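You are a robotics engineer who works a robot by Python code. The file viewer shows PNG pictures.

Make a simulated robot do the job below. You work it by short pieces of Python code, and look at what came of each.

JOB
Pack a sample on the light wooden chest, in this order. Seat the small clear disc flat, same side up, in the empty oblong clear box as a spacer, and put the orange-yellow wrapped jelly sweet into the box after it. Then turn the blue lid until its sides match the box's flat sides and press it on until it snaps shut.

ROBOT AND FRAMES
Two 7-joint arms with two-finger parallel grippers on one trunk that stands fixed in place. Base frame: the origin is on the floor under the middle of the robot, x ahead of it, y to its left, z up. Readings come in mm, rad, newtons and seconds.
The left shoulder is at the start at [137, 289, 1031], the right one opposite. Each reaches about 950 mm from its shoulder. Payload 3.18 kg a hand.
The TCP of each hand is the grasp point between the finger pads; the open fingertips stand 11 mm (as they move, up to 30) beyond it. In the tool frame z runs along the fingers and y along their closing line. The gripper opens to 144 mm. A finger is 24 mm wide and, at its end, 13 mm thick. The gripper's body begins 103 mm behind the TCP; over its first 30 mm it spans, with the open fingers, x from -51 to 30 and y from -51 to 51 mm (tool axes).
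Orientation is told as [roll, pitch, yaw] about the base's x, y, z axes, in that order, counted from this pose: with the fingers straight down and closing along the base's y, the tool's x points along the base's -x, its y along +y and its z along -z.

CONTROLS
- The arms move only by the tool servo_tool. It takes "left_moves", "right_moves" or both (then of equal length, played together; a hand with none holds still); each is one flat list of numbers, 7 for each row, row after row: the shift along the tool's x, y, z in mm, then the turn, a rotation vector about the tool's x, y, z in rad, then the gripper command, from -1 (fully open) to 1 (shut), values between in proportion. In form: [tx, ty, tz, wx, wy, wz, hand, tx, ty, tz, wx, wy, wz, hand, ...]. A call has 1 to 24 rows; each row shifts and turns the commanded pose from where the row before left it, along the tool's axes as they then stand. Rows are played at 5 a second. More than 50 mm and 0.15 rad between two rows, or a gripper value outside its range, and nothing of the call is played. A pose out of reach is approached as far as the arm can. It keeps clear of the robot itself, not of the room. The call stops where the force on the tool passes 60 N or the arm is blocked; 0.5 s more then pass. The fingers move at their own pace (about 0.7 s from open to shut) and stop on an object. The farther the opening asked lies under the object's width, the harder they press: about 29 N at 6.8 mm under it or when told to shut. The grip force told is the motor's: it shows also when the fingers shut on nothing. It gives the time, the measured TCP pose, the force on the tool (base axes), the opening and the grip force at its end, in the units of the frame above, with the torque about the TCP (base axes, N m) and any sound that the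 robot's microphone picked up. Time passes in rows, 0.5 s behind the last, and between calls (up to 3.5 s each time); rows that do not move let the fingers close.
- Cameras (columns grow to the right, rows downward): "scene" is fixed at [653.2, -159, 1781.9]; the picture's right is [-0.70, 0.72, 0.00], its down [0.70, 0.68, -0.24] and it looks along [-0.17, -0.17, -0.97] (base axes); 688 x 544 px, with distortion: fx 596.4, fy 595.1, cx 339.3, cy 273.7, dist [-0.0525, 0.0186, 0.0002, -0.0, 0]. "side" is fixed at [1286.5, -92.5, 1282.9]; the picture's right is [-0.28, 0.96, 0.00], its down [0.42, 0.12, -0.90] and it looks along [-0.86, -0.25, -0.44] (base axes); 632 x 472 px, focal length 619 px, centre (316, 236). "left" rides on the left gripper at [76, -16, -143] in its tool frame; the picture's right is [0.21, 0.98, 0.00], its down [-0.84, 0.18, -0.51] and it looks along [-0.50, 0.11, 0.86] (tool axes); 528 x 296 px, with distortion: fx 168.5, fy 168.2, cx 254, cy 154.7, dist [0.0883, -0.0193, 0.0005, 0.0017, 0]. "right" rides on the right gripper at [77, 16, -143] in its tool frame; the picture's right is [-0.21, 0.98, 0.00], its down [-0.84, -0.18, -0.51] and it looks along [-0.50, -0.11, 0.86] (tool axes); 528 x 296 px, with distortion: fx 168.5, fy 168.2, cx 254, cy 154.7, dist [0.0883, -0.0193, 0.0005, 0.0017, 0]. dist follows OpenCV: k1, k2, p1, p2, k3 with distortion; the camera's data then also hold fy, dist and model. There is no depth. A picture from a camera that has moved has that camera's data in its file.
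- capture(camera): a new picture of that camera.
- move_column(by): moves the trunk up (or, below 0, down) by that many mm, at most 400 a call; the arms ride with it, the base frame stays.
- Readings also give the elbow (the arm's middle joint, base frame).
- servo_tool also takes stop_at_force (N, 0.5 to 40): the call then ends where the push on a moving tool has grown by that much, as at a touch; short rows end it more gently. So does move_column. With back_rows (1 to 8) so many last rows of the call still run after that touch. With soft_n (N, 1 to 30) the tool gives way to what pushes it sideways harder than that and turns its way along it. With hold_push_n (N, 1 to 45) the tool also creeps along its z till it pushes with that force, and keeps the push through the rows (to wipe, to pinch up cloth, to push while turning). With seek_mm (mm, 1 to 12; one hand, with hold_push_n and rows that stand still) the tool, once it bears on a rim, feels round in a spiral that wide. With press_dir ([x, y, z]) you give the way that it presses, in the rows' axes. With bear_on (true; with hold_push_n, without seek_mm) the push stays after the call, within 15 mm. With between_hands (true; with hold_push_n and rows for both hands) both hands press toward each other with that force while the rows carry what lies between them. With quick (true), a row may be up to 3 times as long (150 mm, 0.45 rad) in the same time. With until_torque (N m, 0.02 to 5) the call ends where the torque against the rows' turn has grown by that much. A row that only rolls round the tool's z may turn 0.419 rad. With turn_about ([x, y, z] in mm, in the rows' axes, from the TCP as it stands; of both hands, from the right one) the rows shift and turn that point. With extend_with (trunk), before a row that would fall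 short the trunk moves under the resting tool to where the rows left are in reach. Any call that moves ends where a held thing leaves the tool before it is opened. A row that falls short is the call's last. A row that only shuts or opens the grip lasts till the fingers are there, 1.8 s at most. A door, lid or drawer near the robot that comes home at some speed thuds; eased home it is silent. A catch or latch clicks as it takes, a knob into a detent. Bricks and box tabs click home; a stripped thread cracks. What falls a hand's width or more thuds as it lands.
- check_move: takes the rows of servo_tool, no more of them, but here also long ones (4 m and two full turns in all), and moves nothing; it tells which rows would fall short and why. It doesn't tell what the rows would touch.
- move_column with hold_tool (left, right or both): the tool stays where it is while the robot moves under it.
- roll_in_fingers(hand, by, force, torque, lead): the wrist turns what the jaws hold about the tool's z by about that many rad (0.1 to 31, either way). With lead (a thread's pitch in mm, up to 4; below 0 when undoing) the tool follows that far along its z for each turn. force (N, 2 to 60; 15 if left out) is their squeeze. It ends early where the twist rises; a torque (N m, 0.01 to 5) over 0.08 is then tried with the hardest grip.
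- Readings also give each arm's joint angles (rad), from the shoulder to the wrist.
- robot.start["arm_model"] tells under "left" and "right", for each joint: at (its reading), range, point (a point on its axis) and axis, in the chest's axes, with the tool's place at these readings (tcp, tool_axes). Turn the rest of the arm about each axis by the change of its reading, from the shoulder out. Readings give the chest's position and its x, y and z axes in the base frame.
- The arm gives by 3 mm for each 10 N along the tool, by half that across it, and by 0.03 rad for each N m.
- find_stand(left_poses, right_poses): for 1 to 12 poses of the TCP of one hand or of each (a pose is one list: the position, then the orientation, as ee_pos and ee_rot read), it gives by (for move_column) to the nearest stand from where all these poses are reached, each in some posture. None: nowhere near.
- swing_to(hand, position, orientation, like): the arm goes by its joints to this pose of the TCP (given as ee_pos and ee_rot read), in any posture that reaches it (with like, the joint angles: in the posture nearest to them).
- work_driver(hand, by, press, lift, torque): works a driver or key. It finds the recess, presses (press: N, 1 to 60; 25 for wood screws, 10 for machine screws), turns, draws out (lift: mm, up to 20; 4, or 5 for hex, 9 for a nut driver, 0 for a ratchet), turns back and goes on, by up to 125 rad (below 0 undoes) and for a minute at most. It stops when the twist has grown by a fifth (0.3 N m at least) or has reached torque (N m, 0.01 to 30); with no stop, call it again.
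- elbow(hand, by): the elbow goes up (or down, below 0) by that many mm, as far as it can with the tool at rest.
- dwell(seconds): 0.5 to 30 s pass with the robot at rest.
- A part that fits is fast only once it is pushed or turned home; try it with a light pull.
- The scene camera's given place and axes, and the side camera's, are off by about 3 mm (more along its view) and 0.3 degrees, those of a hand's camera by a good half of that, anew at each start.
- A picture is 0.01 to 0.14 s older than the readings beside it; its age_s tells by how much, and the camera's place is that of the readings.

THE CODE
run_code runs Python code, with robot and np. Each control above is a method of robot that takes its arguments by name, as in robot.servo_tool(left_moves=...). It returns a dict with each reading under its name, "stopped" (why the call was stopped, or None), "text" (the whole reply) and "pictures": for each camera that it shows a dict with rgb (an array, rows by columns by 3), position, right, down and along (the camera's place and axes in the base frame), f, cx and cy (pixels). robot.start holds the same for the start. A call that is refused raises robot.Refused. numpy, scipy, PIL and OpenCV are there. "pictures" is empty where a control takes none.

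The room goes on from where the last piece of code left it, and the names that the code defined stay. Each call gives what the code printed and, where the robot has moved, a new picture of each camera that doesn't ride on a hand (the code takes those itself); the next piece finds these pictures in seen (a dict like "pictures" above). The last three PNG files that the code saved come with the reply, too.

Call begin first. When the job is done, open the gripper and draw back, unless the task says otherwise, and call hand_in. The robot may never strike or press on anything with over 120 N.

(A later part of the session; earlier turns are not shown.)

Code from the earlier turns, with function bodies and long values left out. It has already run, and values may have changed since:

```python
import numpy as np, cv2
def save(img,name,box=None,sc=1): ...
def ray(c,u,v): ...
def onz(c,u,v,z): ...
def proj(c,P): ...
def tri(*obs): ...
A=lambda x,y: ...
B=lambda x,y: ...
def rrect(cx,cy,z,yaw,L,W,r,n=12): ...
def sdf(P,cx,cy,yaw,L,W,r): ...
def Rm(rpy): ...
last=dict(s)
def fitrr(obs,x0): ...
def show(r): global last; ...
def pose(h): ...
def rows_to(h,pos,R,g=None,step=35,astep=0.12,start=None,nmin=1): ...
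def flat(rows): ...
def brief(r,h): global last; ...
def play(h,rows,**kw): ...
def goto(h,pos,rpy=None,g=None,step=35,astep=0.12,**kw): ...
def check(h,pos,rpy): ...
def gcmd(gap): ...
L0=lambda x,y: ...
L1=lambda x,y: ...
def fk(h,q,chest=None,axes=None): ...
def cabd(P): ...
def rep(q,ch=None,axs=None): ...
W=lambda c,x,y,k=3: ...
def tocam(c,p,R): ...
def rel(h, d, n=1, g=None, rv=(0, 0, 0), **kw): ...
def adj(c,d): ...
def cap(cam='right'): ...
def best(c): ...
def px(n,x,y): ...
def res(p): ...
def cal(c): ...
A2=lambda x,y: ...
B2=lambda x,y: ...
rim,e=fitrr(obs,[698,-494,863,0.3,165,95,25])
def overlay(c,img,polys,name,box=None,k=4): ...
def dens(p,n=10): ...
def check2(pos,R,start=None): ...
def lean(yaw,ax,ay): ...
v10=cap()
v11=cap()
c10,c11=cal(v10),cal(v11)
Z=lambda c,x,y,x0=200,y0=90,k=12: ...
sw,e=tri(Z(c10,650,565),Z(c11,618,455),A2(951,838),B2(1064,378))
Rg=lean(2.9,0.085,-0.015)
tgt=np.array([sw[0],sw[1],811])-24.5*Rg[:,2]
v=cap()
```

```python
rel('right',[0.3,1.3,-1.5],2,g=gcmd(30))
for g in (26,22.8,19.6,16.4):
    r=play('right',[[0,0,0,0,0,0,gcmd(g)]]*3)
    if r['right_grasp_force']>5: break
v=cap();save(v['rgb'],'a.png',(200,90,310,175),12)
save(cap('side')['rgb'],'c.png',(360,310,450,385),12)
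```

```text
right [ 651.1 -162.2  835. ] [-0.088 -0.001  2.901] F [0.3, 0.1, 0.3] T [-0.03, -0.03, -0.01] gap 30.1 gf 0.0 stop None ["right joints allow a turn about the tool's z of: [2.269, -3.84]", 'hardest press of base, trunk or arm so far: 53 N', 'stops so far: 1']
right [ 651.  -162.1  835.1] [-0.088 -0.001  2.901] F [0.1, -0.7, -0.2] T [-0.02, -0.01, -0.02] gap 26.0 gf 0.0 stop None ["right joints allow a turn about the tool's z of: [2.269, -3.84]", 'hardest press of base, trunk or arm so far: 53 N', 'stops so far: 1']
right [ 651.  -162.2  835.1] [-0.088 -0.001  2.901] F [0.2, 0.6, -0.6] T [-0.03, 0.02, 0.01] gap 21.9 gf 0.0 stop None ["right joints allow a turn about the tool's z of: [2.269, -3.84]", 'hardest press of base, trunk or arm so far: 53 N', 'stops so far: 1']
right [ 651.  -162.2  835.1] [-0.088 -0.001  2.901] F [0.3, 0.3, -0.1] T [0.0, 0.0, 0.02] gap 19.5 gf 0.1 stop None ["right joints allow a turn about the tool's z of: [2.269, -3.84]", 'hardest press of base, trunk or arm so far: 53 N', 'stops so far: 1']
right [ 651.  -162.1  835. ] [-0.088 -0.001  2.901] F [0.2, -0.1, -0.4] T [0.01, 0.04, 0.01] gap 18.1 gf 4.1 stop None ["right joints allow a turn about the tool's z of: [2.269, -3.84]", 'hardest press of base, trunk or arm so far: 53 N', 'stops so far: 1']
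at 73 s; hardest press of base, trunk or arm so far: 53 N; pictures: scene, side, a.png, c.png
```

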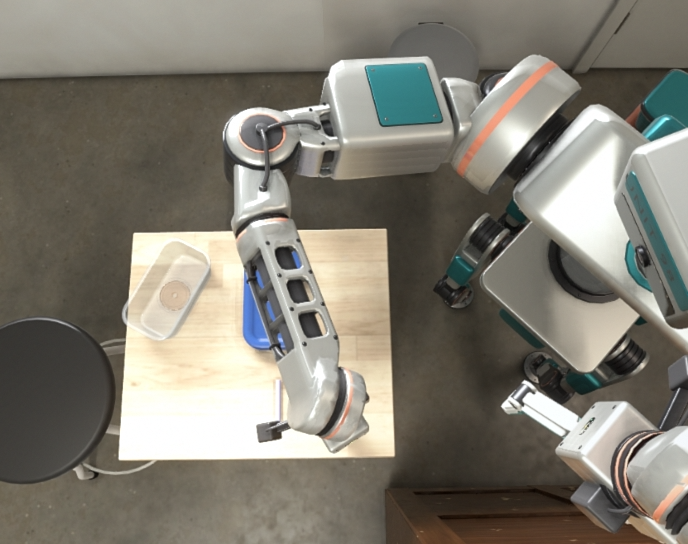

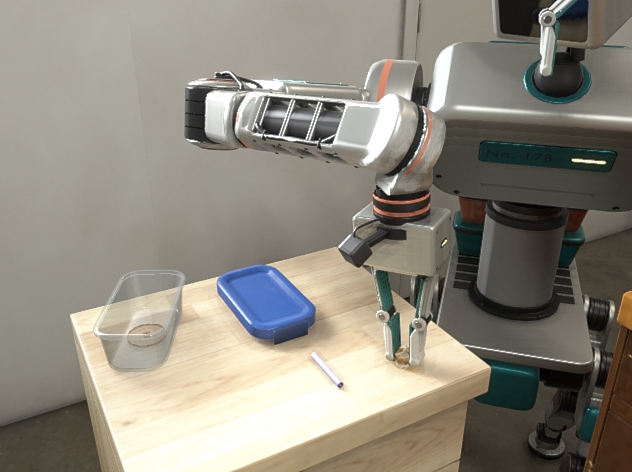

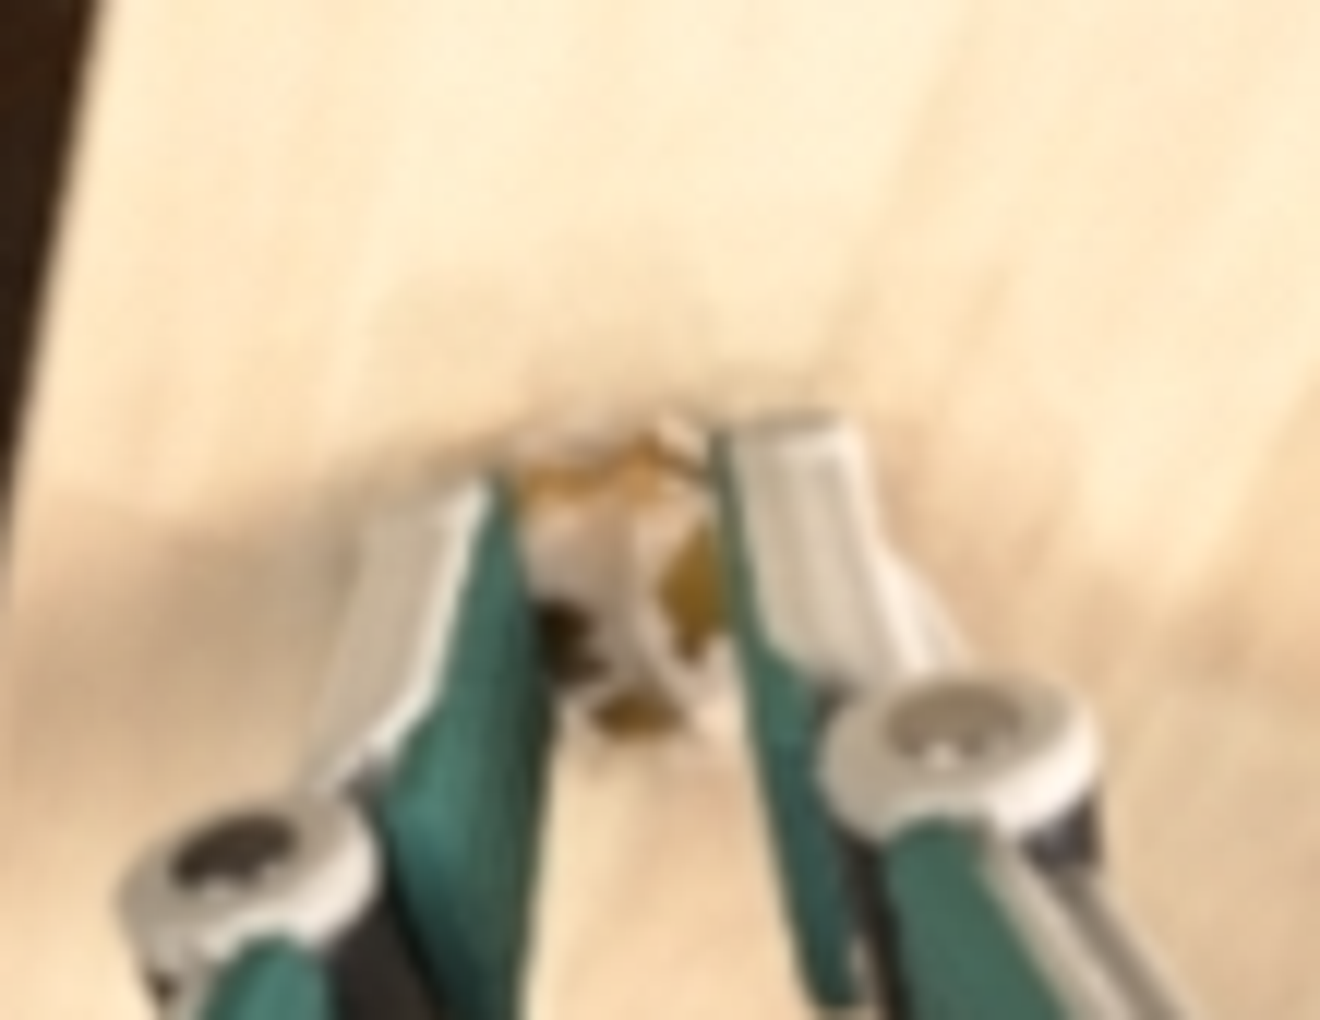

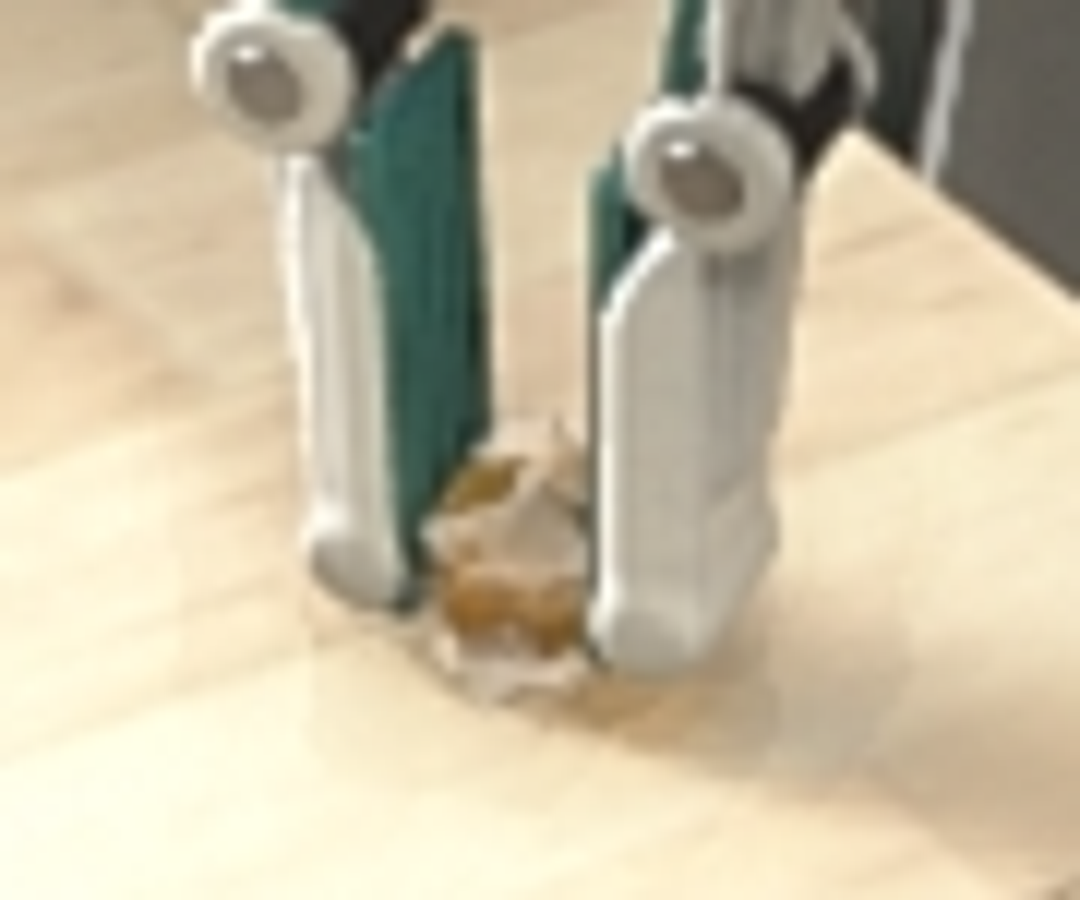

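```python
r=play('right',[[0,0,0,0,0,0,gcmd(14.9)]]*5)
grasp_sw=pose('right')
rel('right',[0,-4,12],4)
rel('right',[0,-12,22],4)
v=cap();save(v['rgb'],'a.png',(200,90,310,175),12)
save(cap('side')['rgb'],'c.png',(340,280,450,385),10)
```

```text
right [ 651.  -162.2  835. ] [-0.088 -0.001  2.901] F [-0.7, 0.2, 0.1] T [0.0, -0.01, 0.01] gap 18.1 gf 10.0 stop None ["right joints allow a turn about the tool's z of: [2.269, -3.84]", 'hardest press of base, trunk or arm so far: 53 N', 'stops so far: 1']
right [ 650.3 -166.1  845.3] [-0.088 -0.001  2.901] F [0.4, 0.8, 1.2] T [-0.03, -0.03, 0.0] gap 18.1 gf 10.5 stop None ["right joints allow a turn about the tool's z of: [2.443, -3.665]", 'hardest press of base, trunk or arm so far: 53 N', 'stops so far: 1']
right [ 650.3 -177.3  868.4] [-0.088 -0.001  2.901] F [0.3, 0.9, -0.2] T [0.02, -0.02, -0.01] gap 18.1 gf 10.5 stop None ["right joints allow a turn about the tool's z of: [2.443, -3.665]", 'hardest press of base, trunk or arm so far: 53 N', 'stops so far: 1']
at 77 s; hardest press of base, trunk or arm so far: 53 N; pictures: scene, side, a.png, c.png
```

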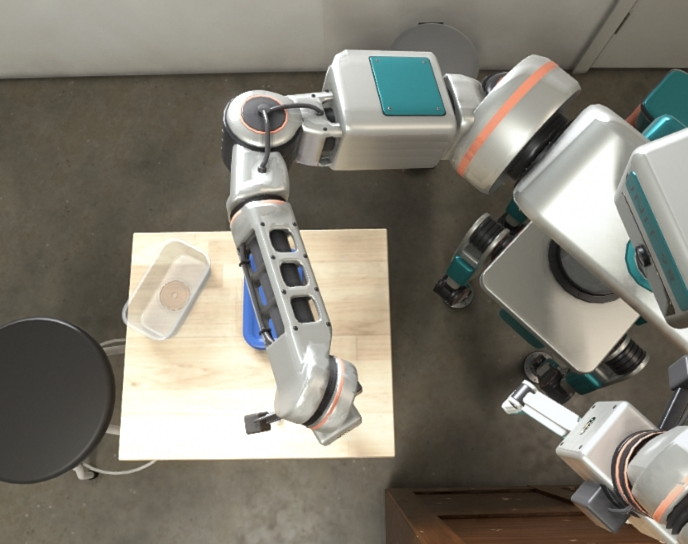

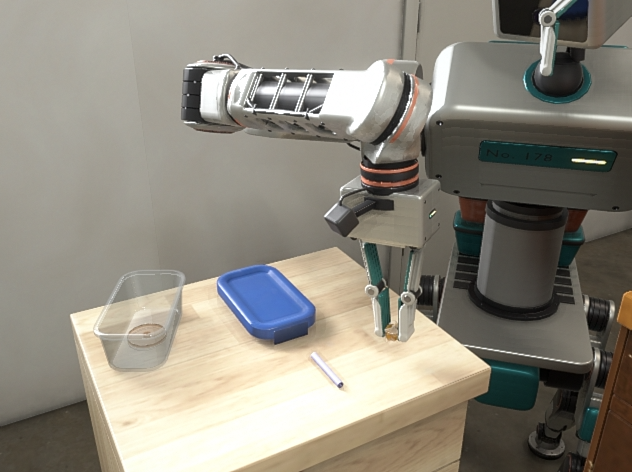

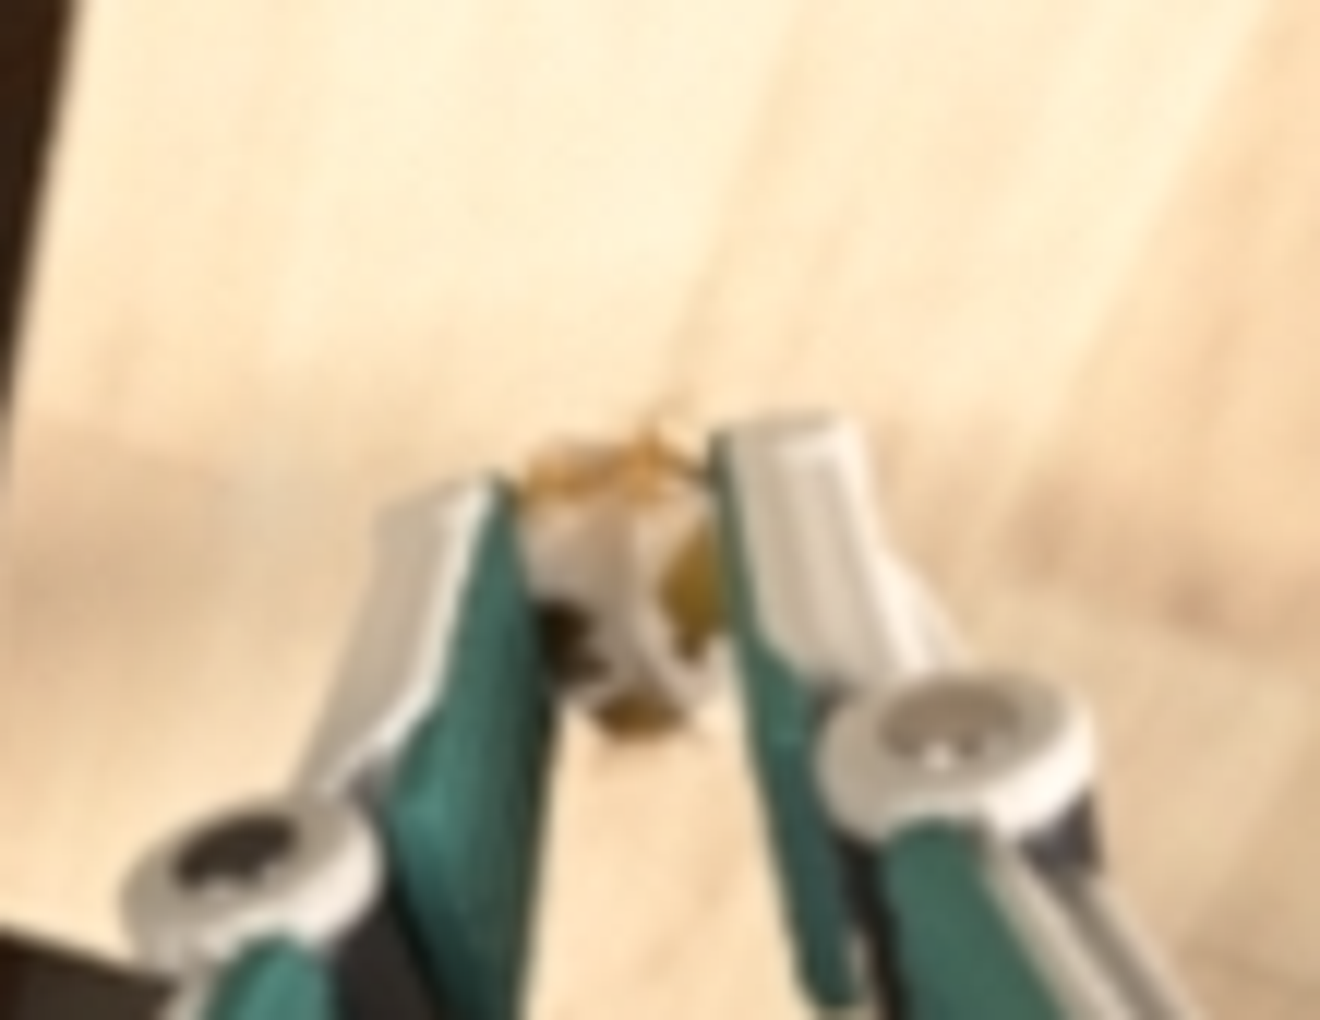

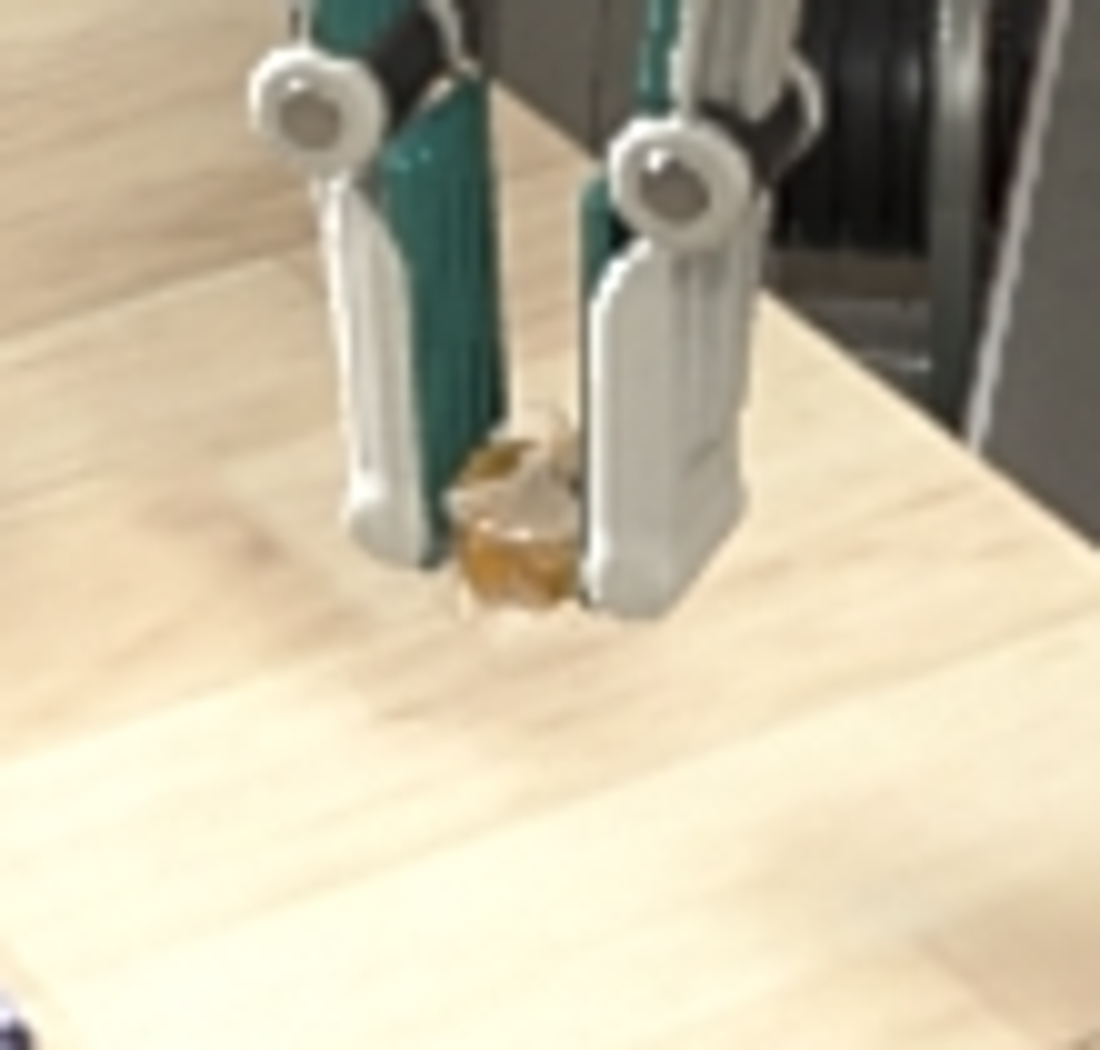

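```python
goto('right',[660,-260,925],[-0.088,0,2.6],step=15)
Rp=Rm([-0.07,0,1.853])
tp=np.array([695.3,-496.5,820])-24*Rp[:,2];print(tp)
goto('right',[tp[0],tp[1],925],Rp,step=18)
v12=cap()
r=goto('right',[tp[0],tp[1],856],Rp,step=5,stop_at_force=3)
v=cap();cv=cal(v)
overlay(cv,v['rgb'],[(dens(rrect(*rim)),(255,0,0))],'a.png',(130,50,390,230),6)
save(cap('side')['rgb'],'c.png',(70,240,220,390),7)
```

```text
right [ 659.8 -260.8  925.8] [-0.089 -0.004  2.602] F [0.3, -1.3, -0.2] T [0.03, -0.03, 0.01] gap 18.1 gf 10.3 stop None ["right joints allow a turn about the tool's z of: [2.618, -3.665]", 'hardest press of base, trunk or arm so far: 53 N', 'stops so far: 1']
[ 693.6878 -496.9675  843.9412]
right [ 694.2 -497.5  925. ] [-0.068  0.001  1.851] F [-0.2, -0.2, -0.1] T [0.03, 0.01, -0.01] gap 18.1 gf 10.2 stop None ["right joints allow a turn about the tool's z of: [2.443, -3.84]", 'hardest press of base, trunk or arm so far: 53 N', 'stops so far: 1']
right [ 692.1 -498.5  855.9] [-0.068  0.001  1.855] F [0.3, -0.8, -0.8] T [0.01, 0.01, 0.03] gap 18.1 gf 10.6 stop None ["right joints allow a turn about the tool's z of: [2.094, -4.014]", 'hardest press of base, trunk or arm so far: 53 N', 'stops so far: 1']
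at 87 s; hardest press of base, trunk or arm so far: 53 N; pictures: scene, side, a.png, c.png
```

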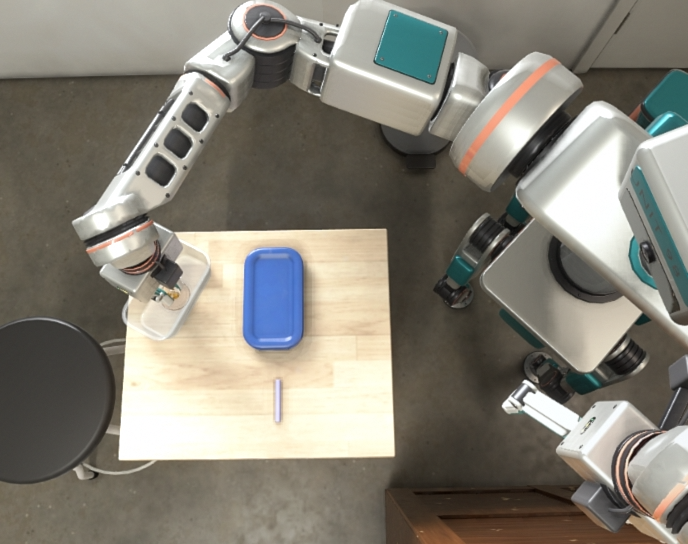

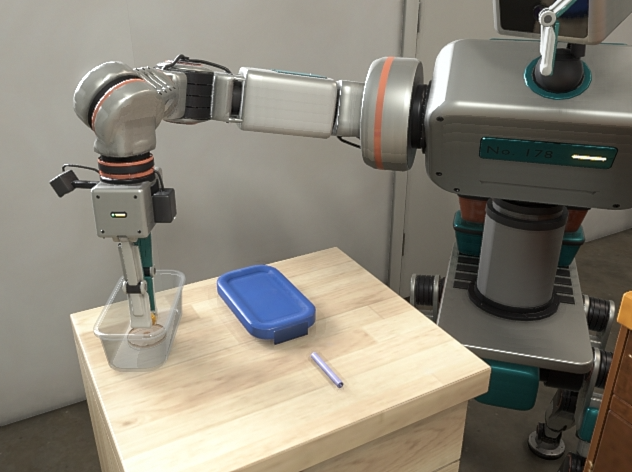

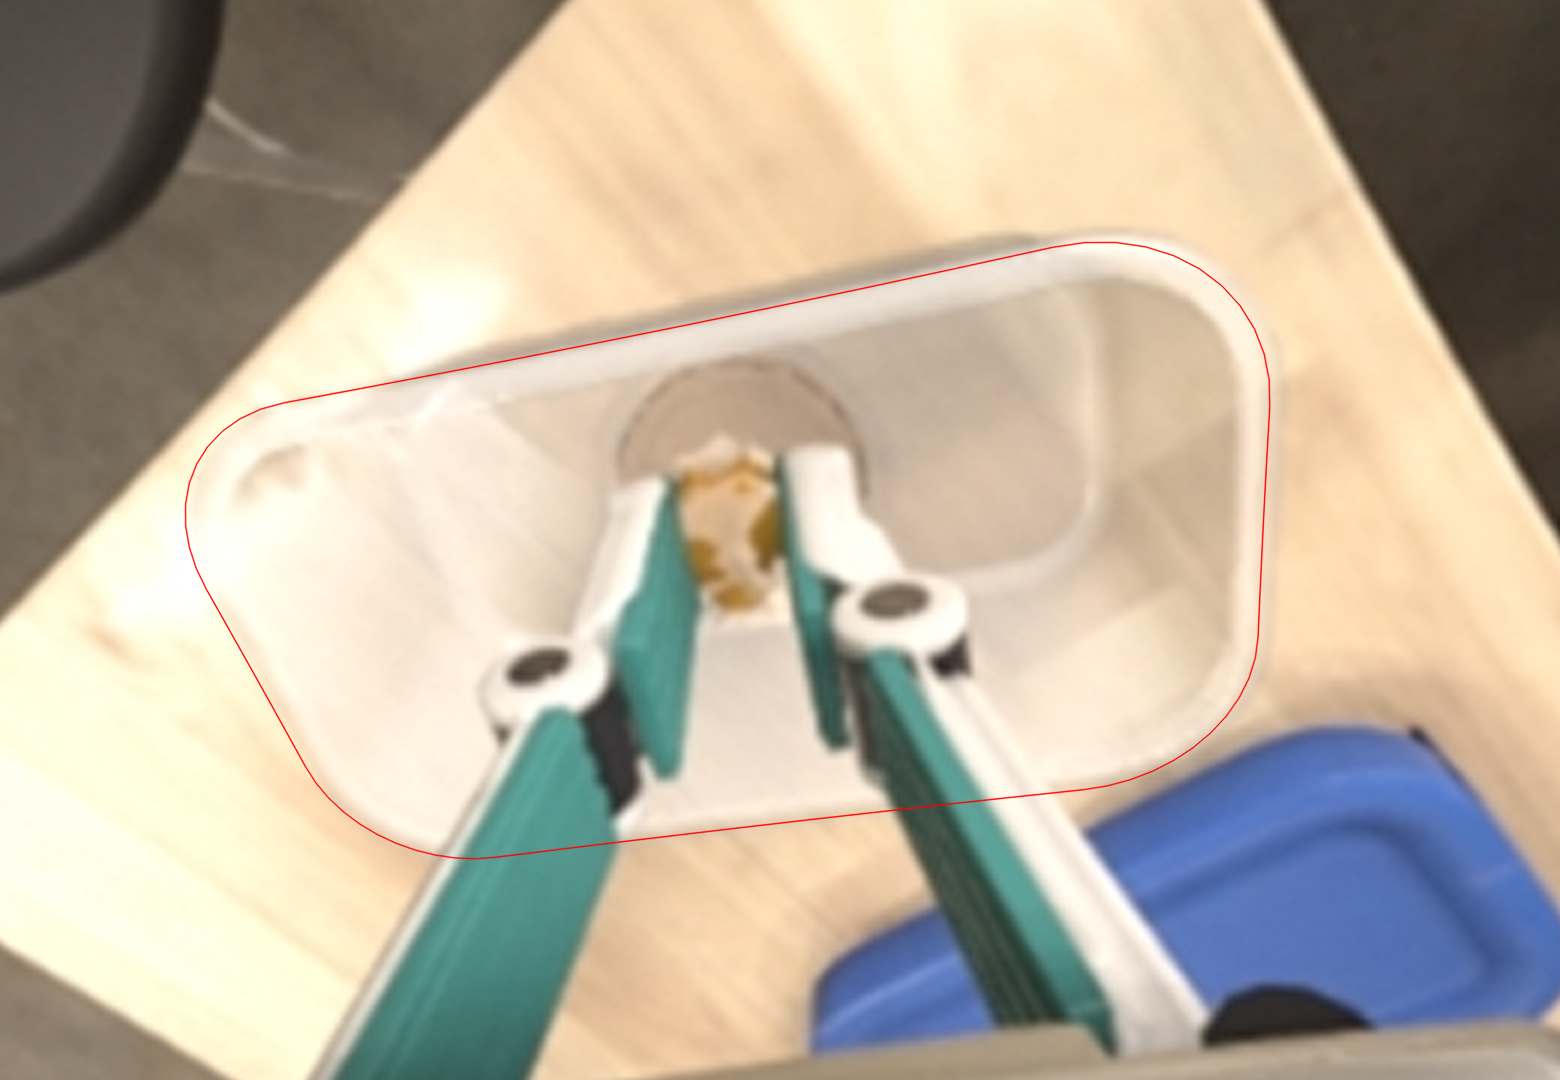

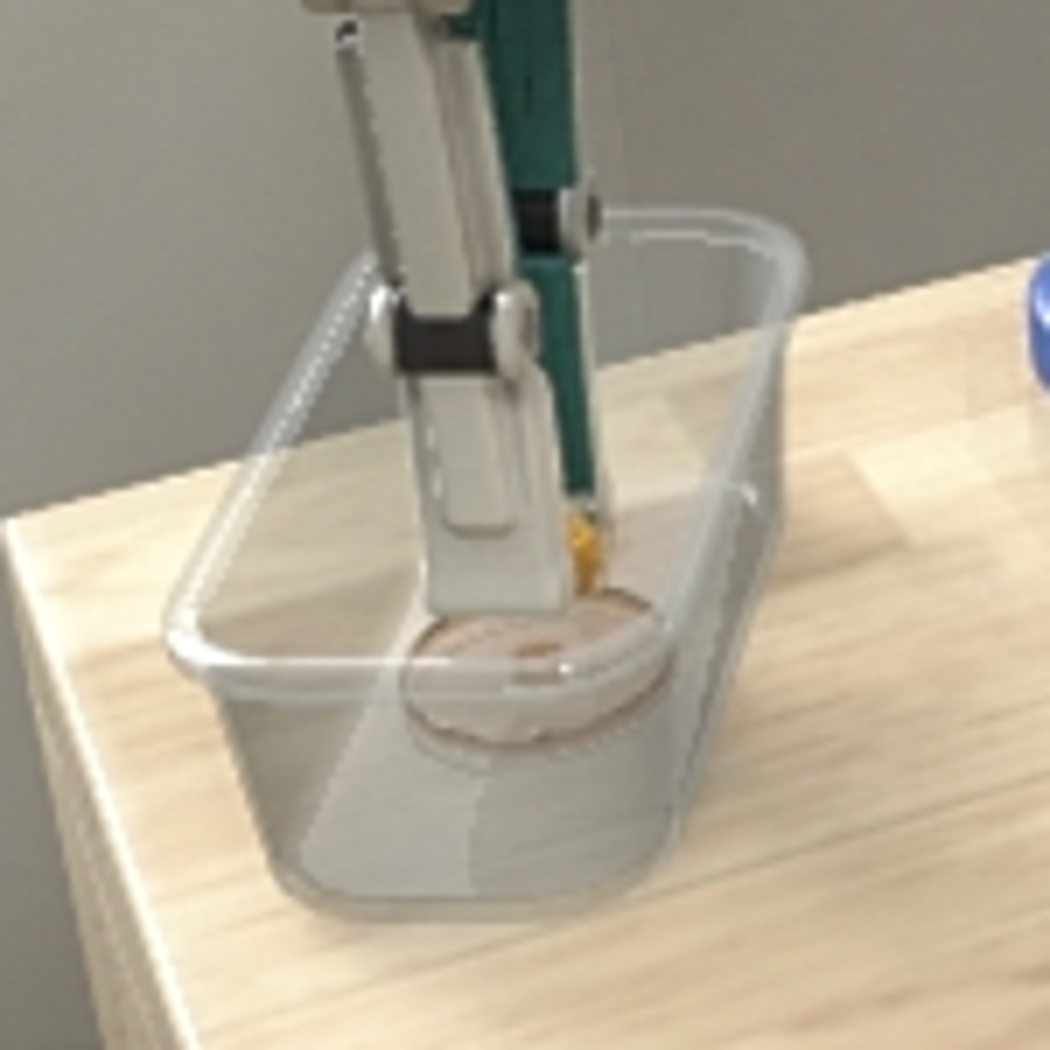

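```python
rel('right',[1,0.7,-7],4,stop_at_force=2.5)
r=rel('right',[0,0,-10],20,stop_at_force=2)
r=robot.dwell(seconds=0.5);brief(r,'right');print(r['right_mean force'])
v=cap();save(v['rgb'],'a.png',(200,90,310,175),12)
save(cap('side')['rgb'],'c.png',(100,290,190,380),11)
```

```text
right [ 693.5 -497.9  847.7] [-0.068  0.001  1.855] F [0.7, 0.1, 0.0] T [0.0, 0.0, 0.0] gap 18.1 gf 10.2 stop None ["right joints allow a turn about the tool's z of: [2.094, -4.014]", 'hardest press of base, trunk or arm so far: 53 N', 'stops so far: 1']
right [ 695.2 -497.7  843.4] [-0.068  0.001  1.855] F [-0.5, -0.1, 1.2] T [-0.03, 0.02, -0.02] gap 18.1 gf 10.2 stop stopped in row 13 (right hand): the force on the tool changed by as much as was asked; the commanded pose now lies on the row's line, as far along as the tool got ["right joints allow a turn about the tool's z of: [2.094, -4.014]", 'hardest press of base, trunk or arm so far: 53 N', 'stops so far: 1', "stopped in row 13 (right hand): the force on the tool changed by as much as was asked; the commanded pose now lies on the row's line, as far along as the tool got"]
right [ 695.2 -497.7  843.4] [-0.068  0.001  1.855] F [0.3, 0.3, 0.4] T [-0.01, 0.0, 0.01] gap 18.1 gf 10.2 stop None ['hardest press of base, trunk or arm so far: 53 N', 'stops so far: 1']
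[-0.23, -0.11, 0.48]
at 92 s; hardest press of base, trunk or arm so far: 53 N; pictures: scene, side, a.png, c.png
```

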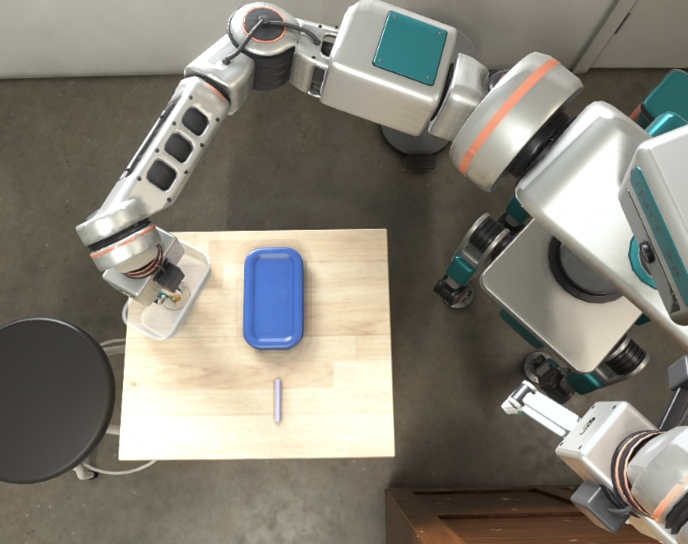

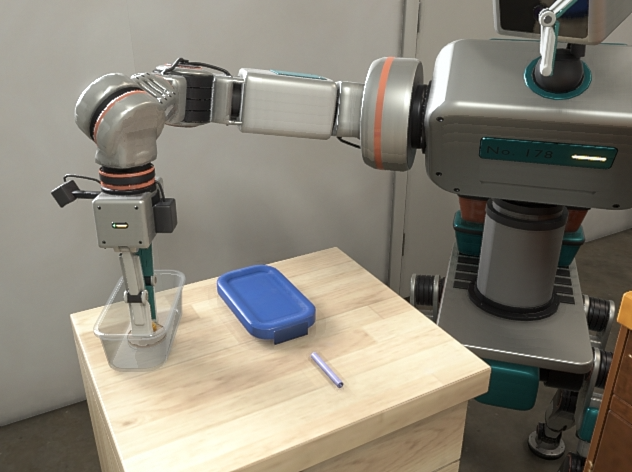

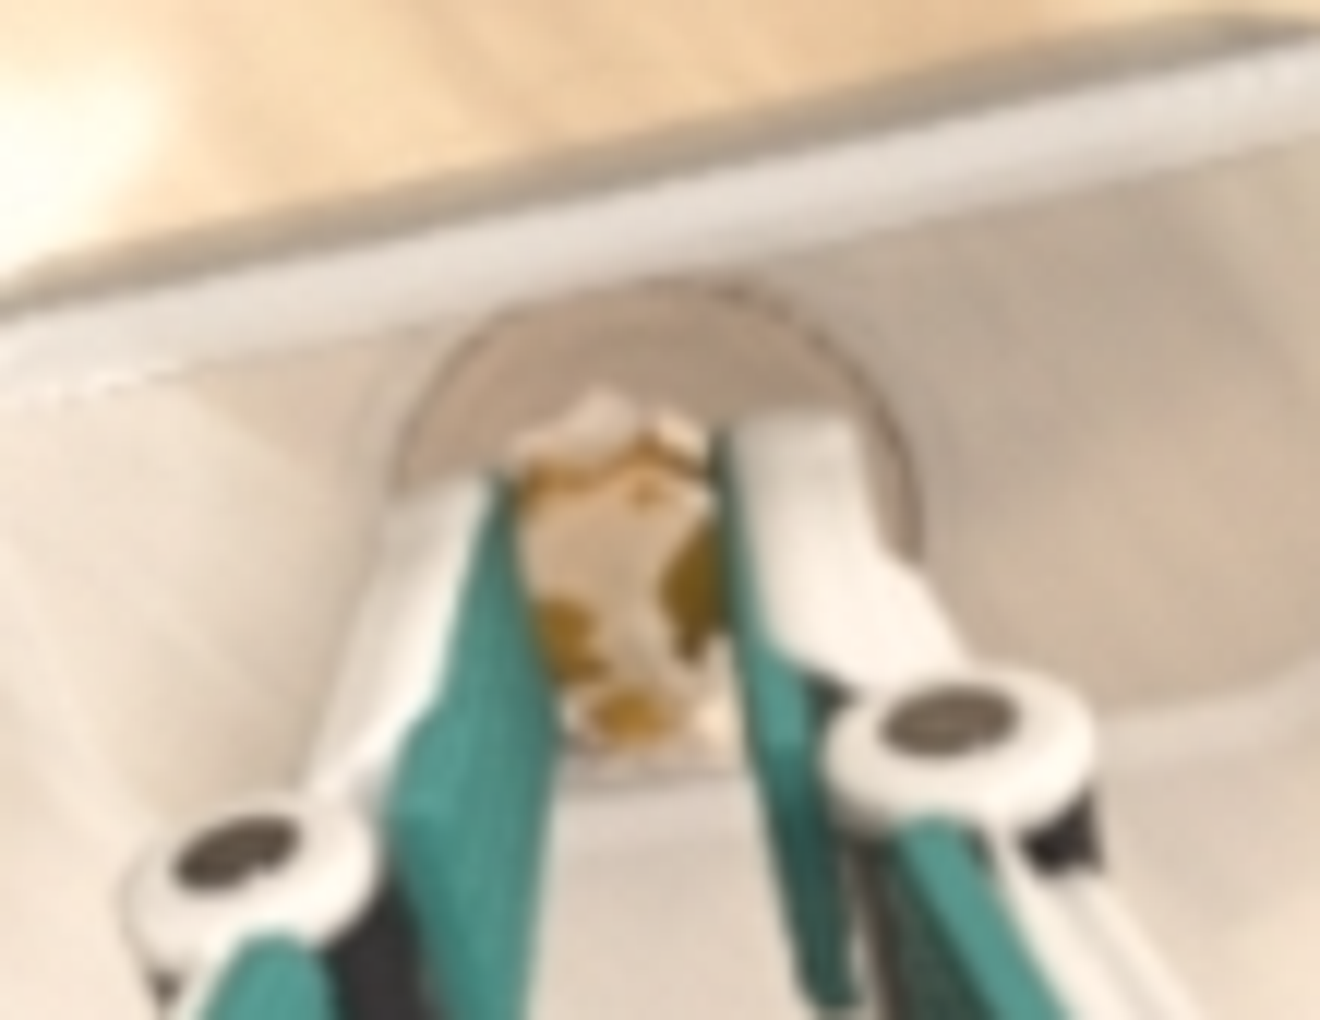

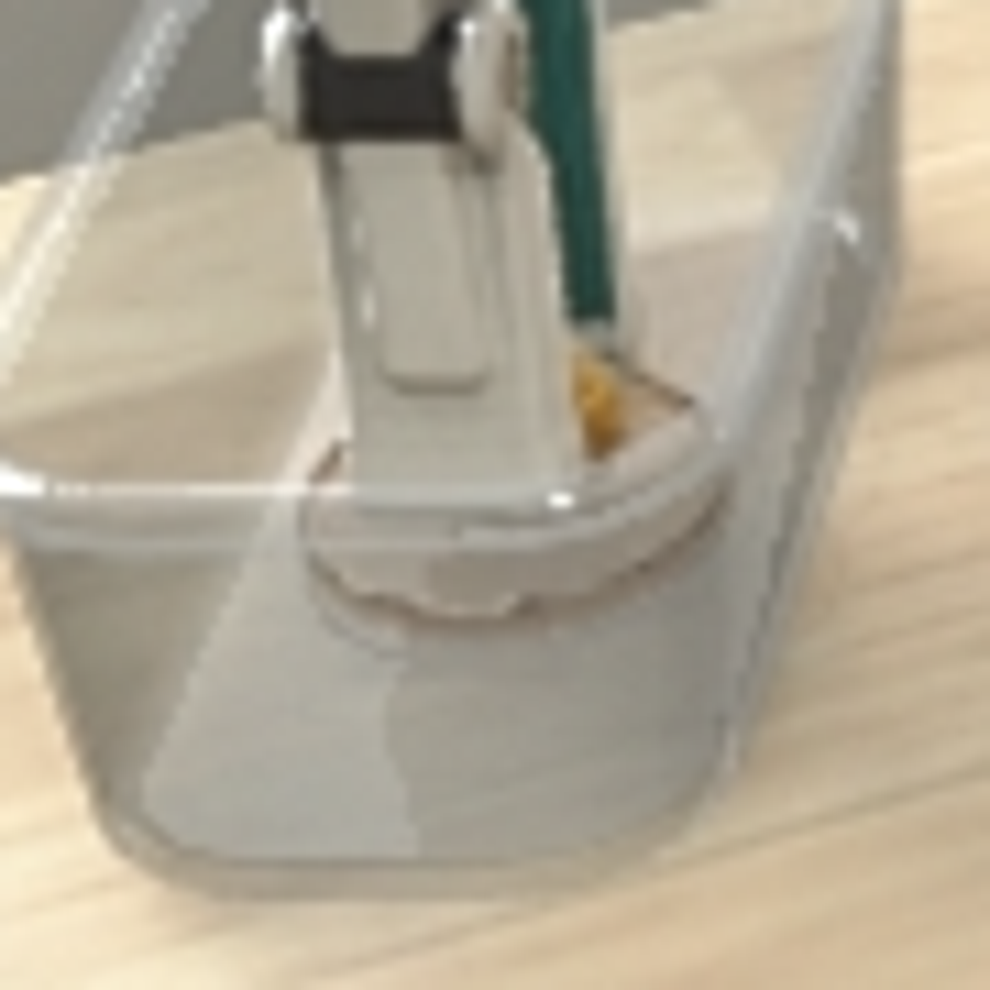

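```python
play('right',[[0,0,0,0,0,0,gcmd(g)] for g in (19,19,22.5,22.5,26,30,35,40,40)])
rel('right',[0,0,25],5)
v=cap();save(v['rgb'],'b.png',(200,90,310,175),12)
rel('right',[0,0,58],5)
goto('right',[695,-500,925],[0,0,1.853],g=-1)
v13=cap();cv=cal(v13)
overlay(cv,v13['rgb'],[(dens(rrect(*rim)),(255,0,0))],'a.png',(170,50,350,180),8)
save(cap('side')['rgb'],'c.png',(80,260,200,380),9)
```

```text
right [ 695.2 -497.7  843.5] [-0.068  0.001  1.855] F [-0.1, 0.2, -0.4] T [0.0, 0.0, -0.01] gap 39.6 gf 0.0 stop None ["right joints allow a turn about the tool's z of: [2.094, -4.014]", 'hardest press of base, trunk or arm so far: 53 N', 'stops so far: 1']
right [ 695.3 -496.7  869.1] [-0.068  0.001  1.851] F [-0.4, -0.5, 0.7] T [0.0, -0.01, -0.01] gap 39.6 gf 0.1 stop None ["right joints allow a turn about the tool's z of: [2.443, -4.014]", 'hardest press of base, trunk or arm so far: 53 N', 'stops so far: 1']
right [ 694.7 -495.3  926.1] [-0.07   0.002  1.856] F [0.9, -0.7, 0.2] T [0.02, -0.03, -0.02] gap 39.6 gf 0.0 stop None ["right joints allow a turn about the tool's z of: [2.443, -3.84]", 'hardest press of base, trunk or arm so far: 53 N', 'stops so far: 1']
right [ 694.9 -501.9  925.7] [-0.003  0.     1.854] F [0.3, -0.3, 0.2] T [0.0, -0.02, 0.03] gap 143.6 gf 0.1 stop None ["right joints allow a turn about the tool's z of: [2.618, -3.84]", 'hardest press of base, trunk or arm so far: 53 N', 'stops so far: 1']
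at 99 s; hardest press of base, trunk or arm so far: 53 N; pictures: scene, side, b.png, a.png, c.png
```

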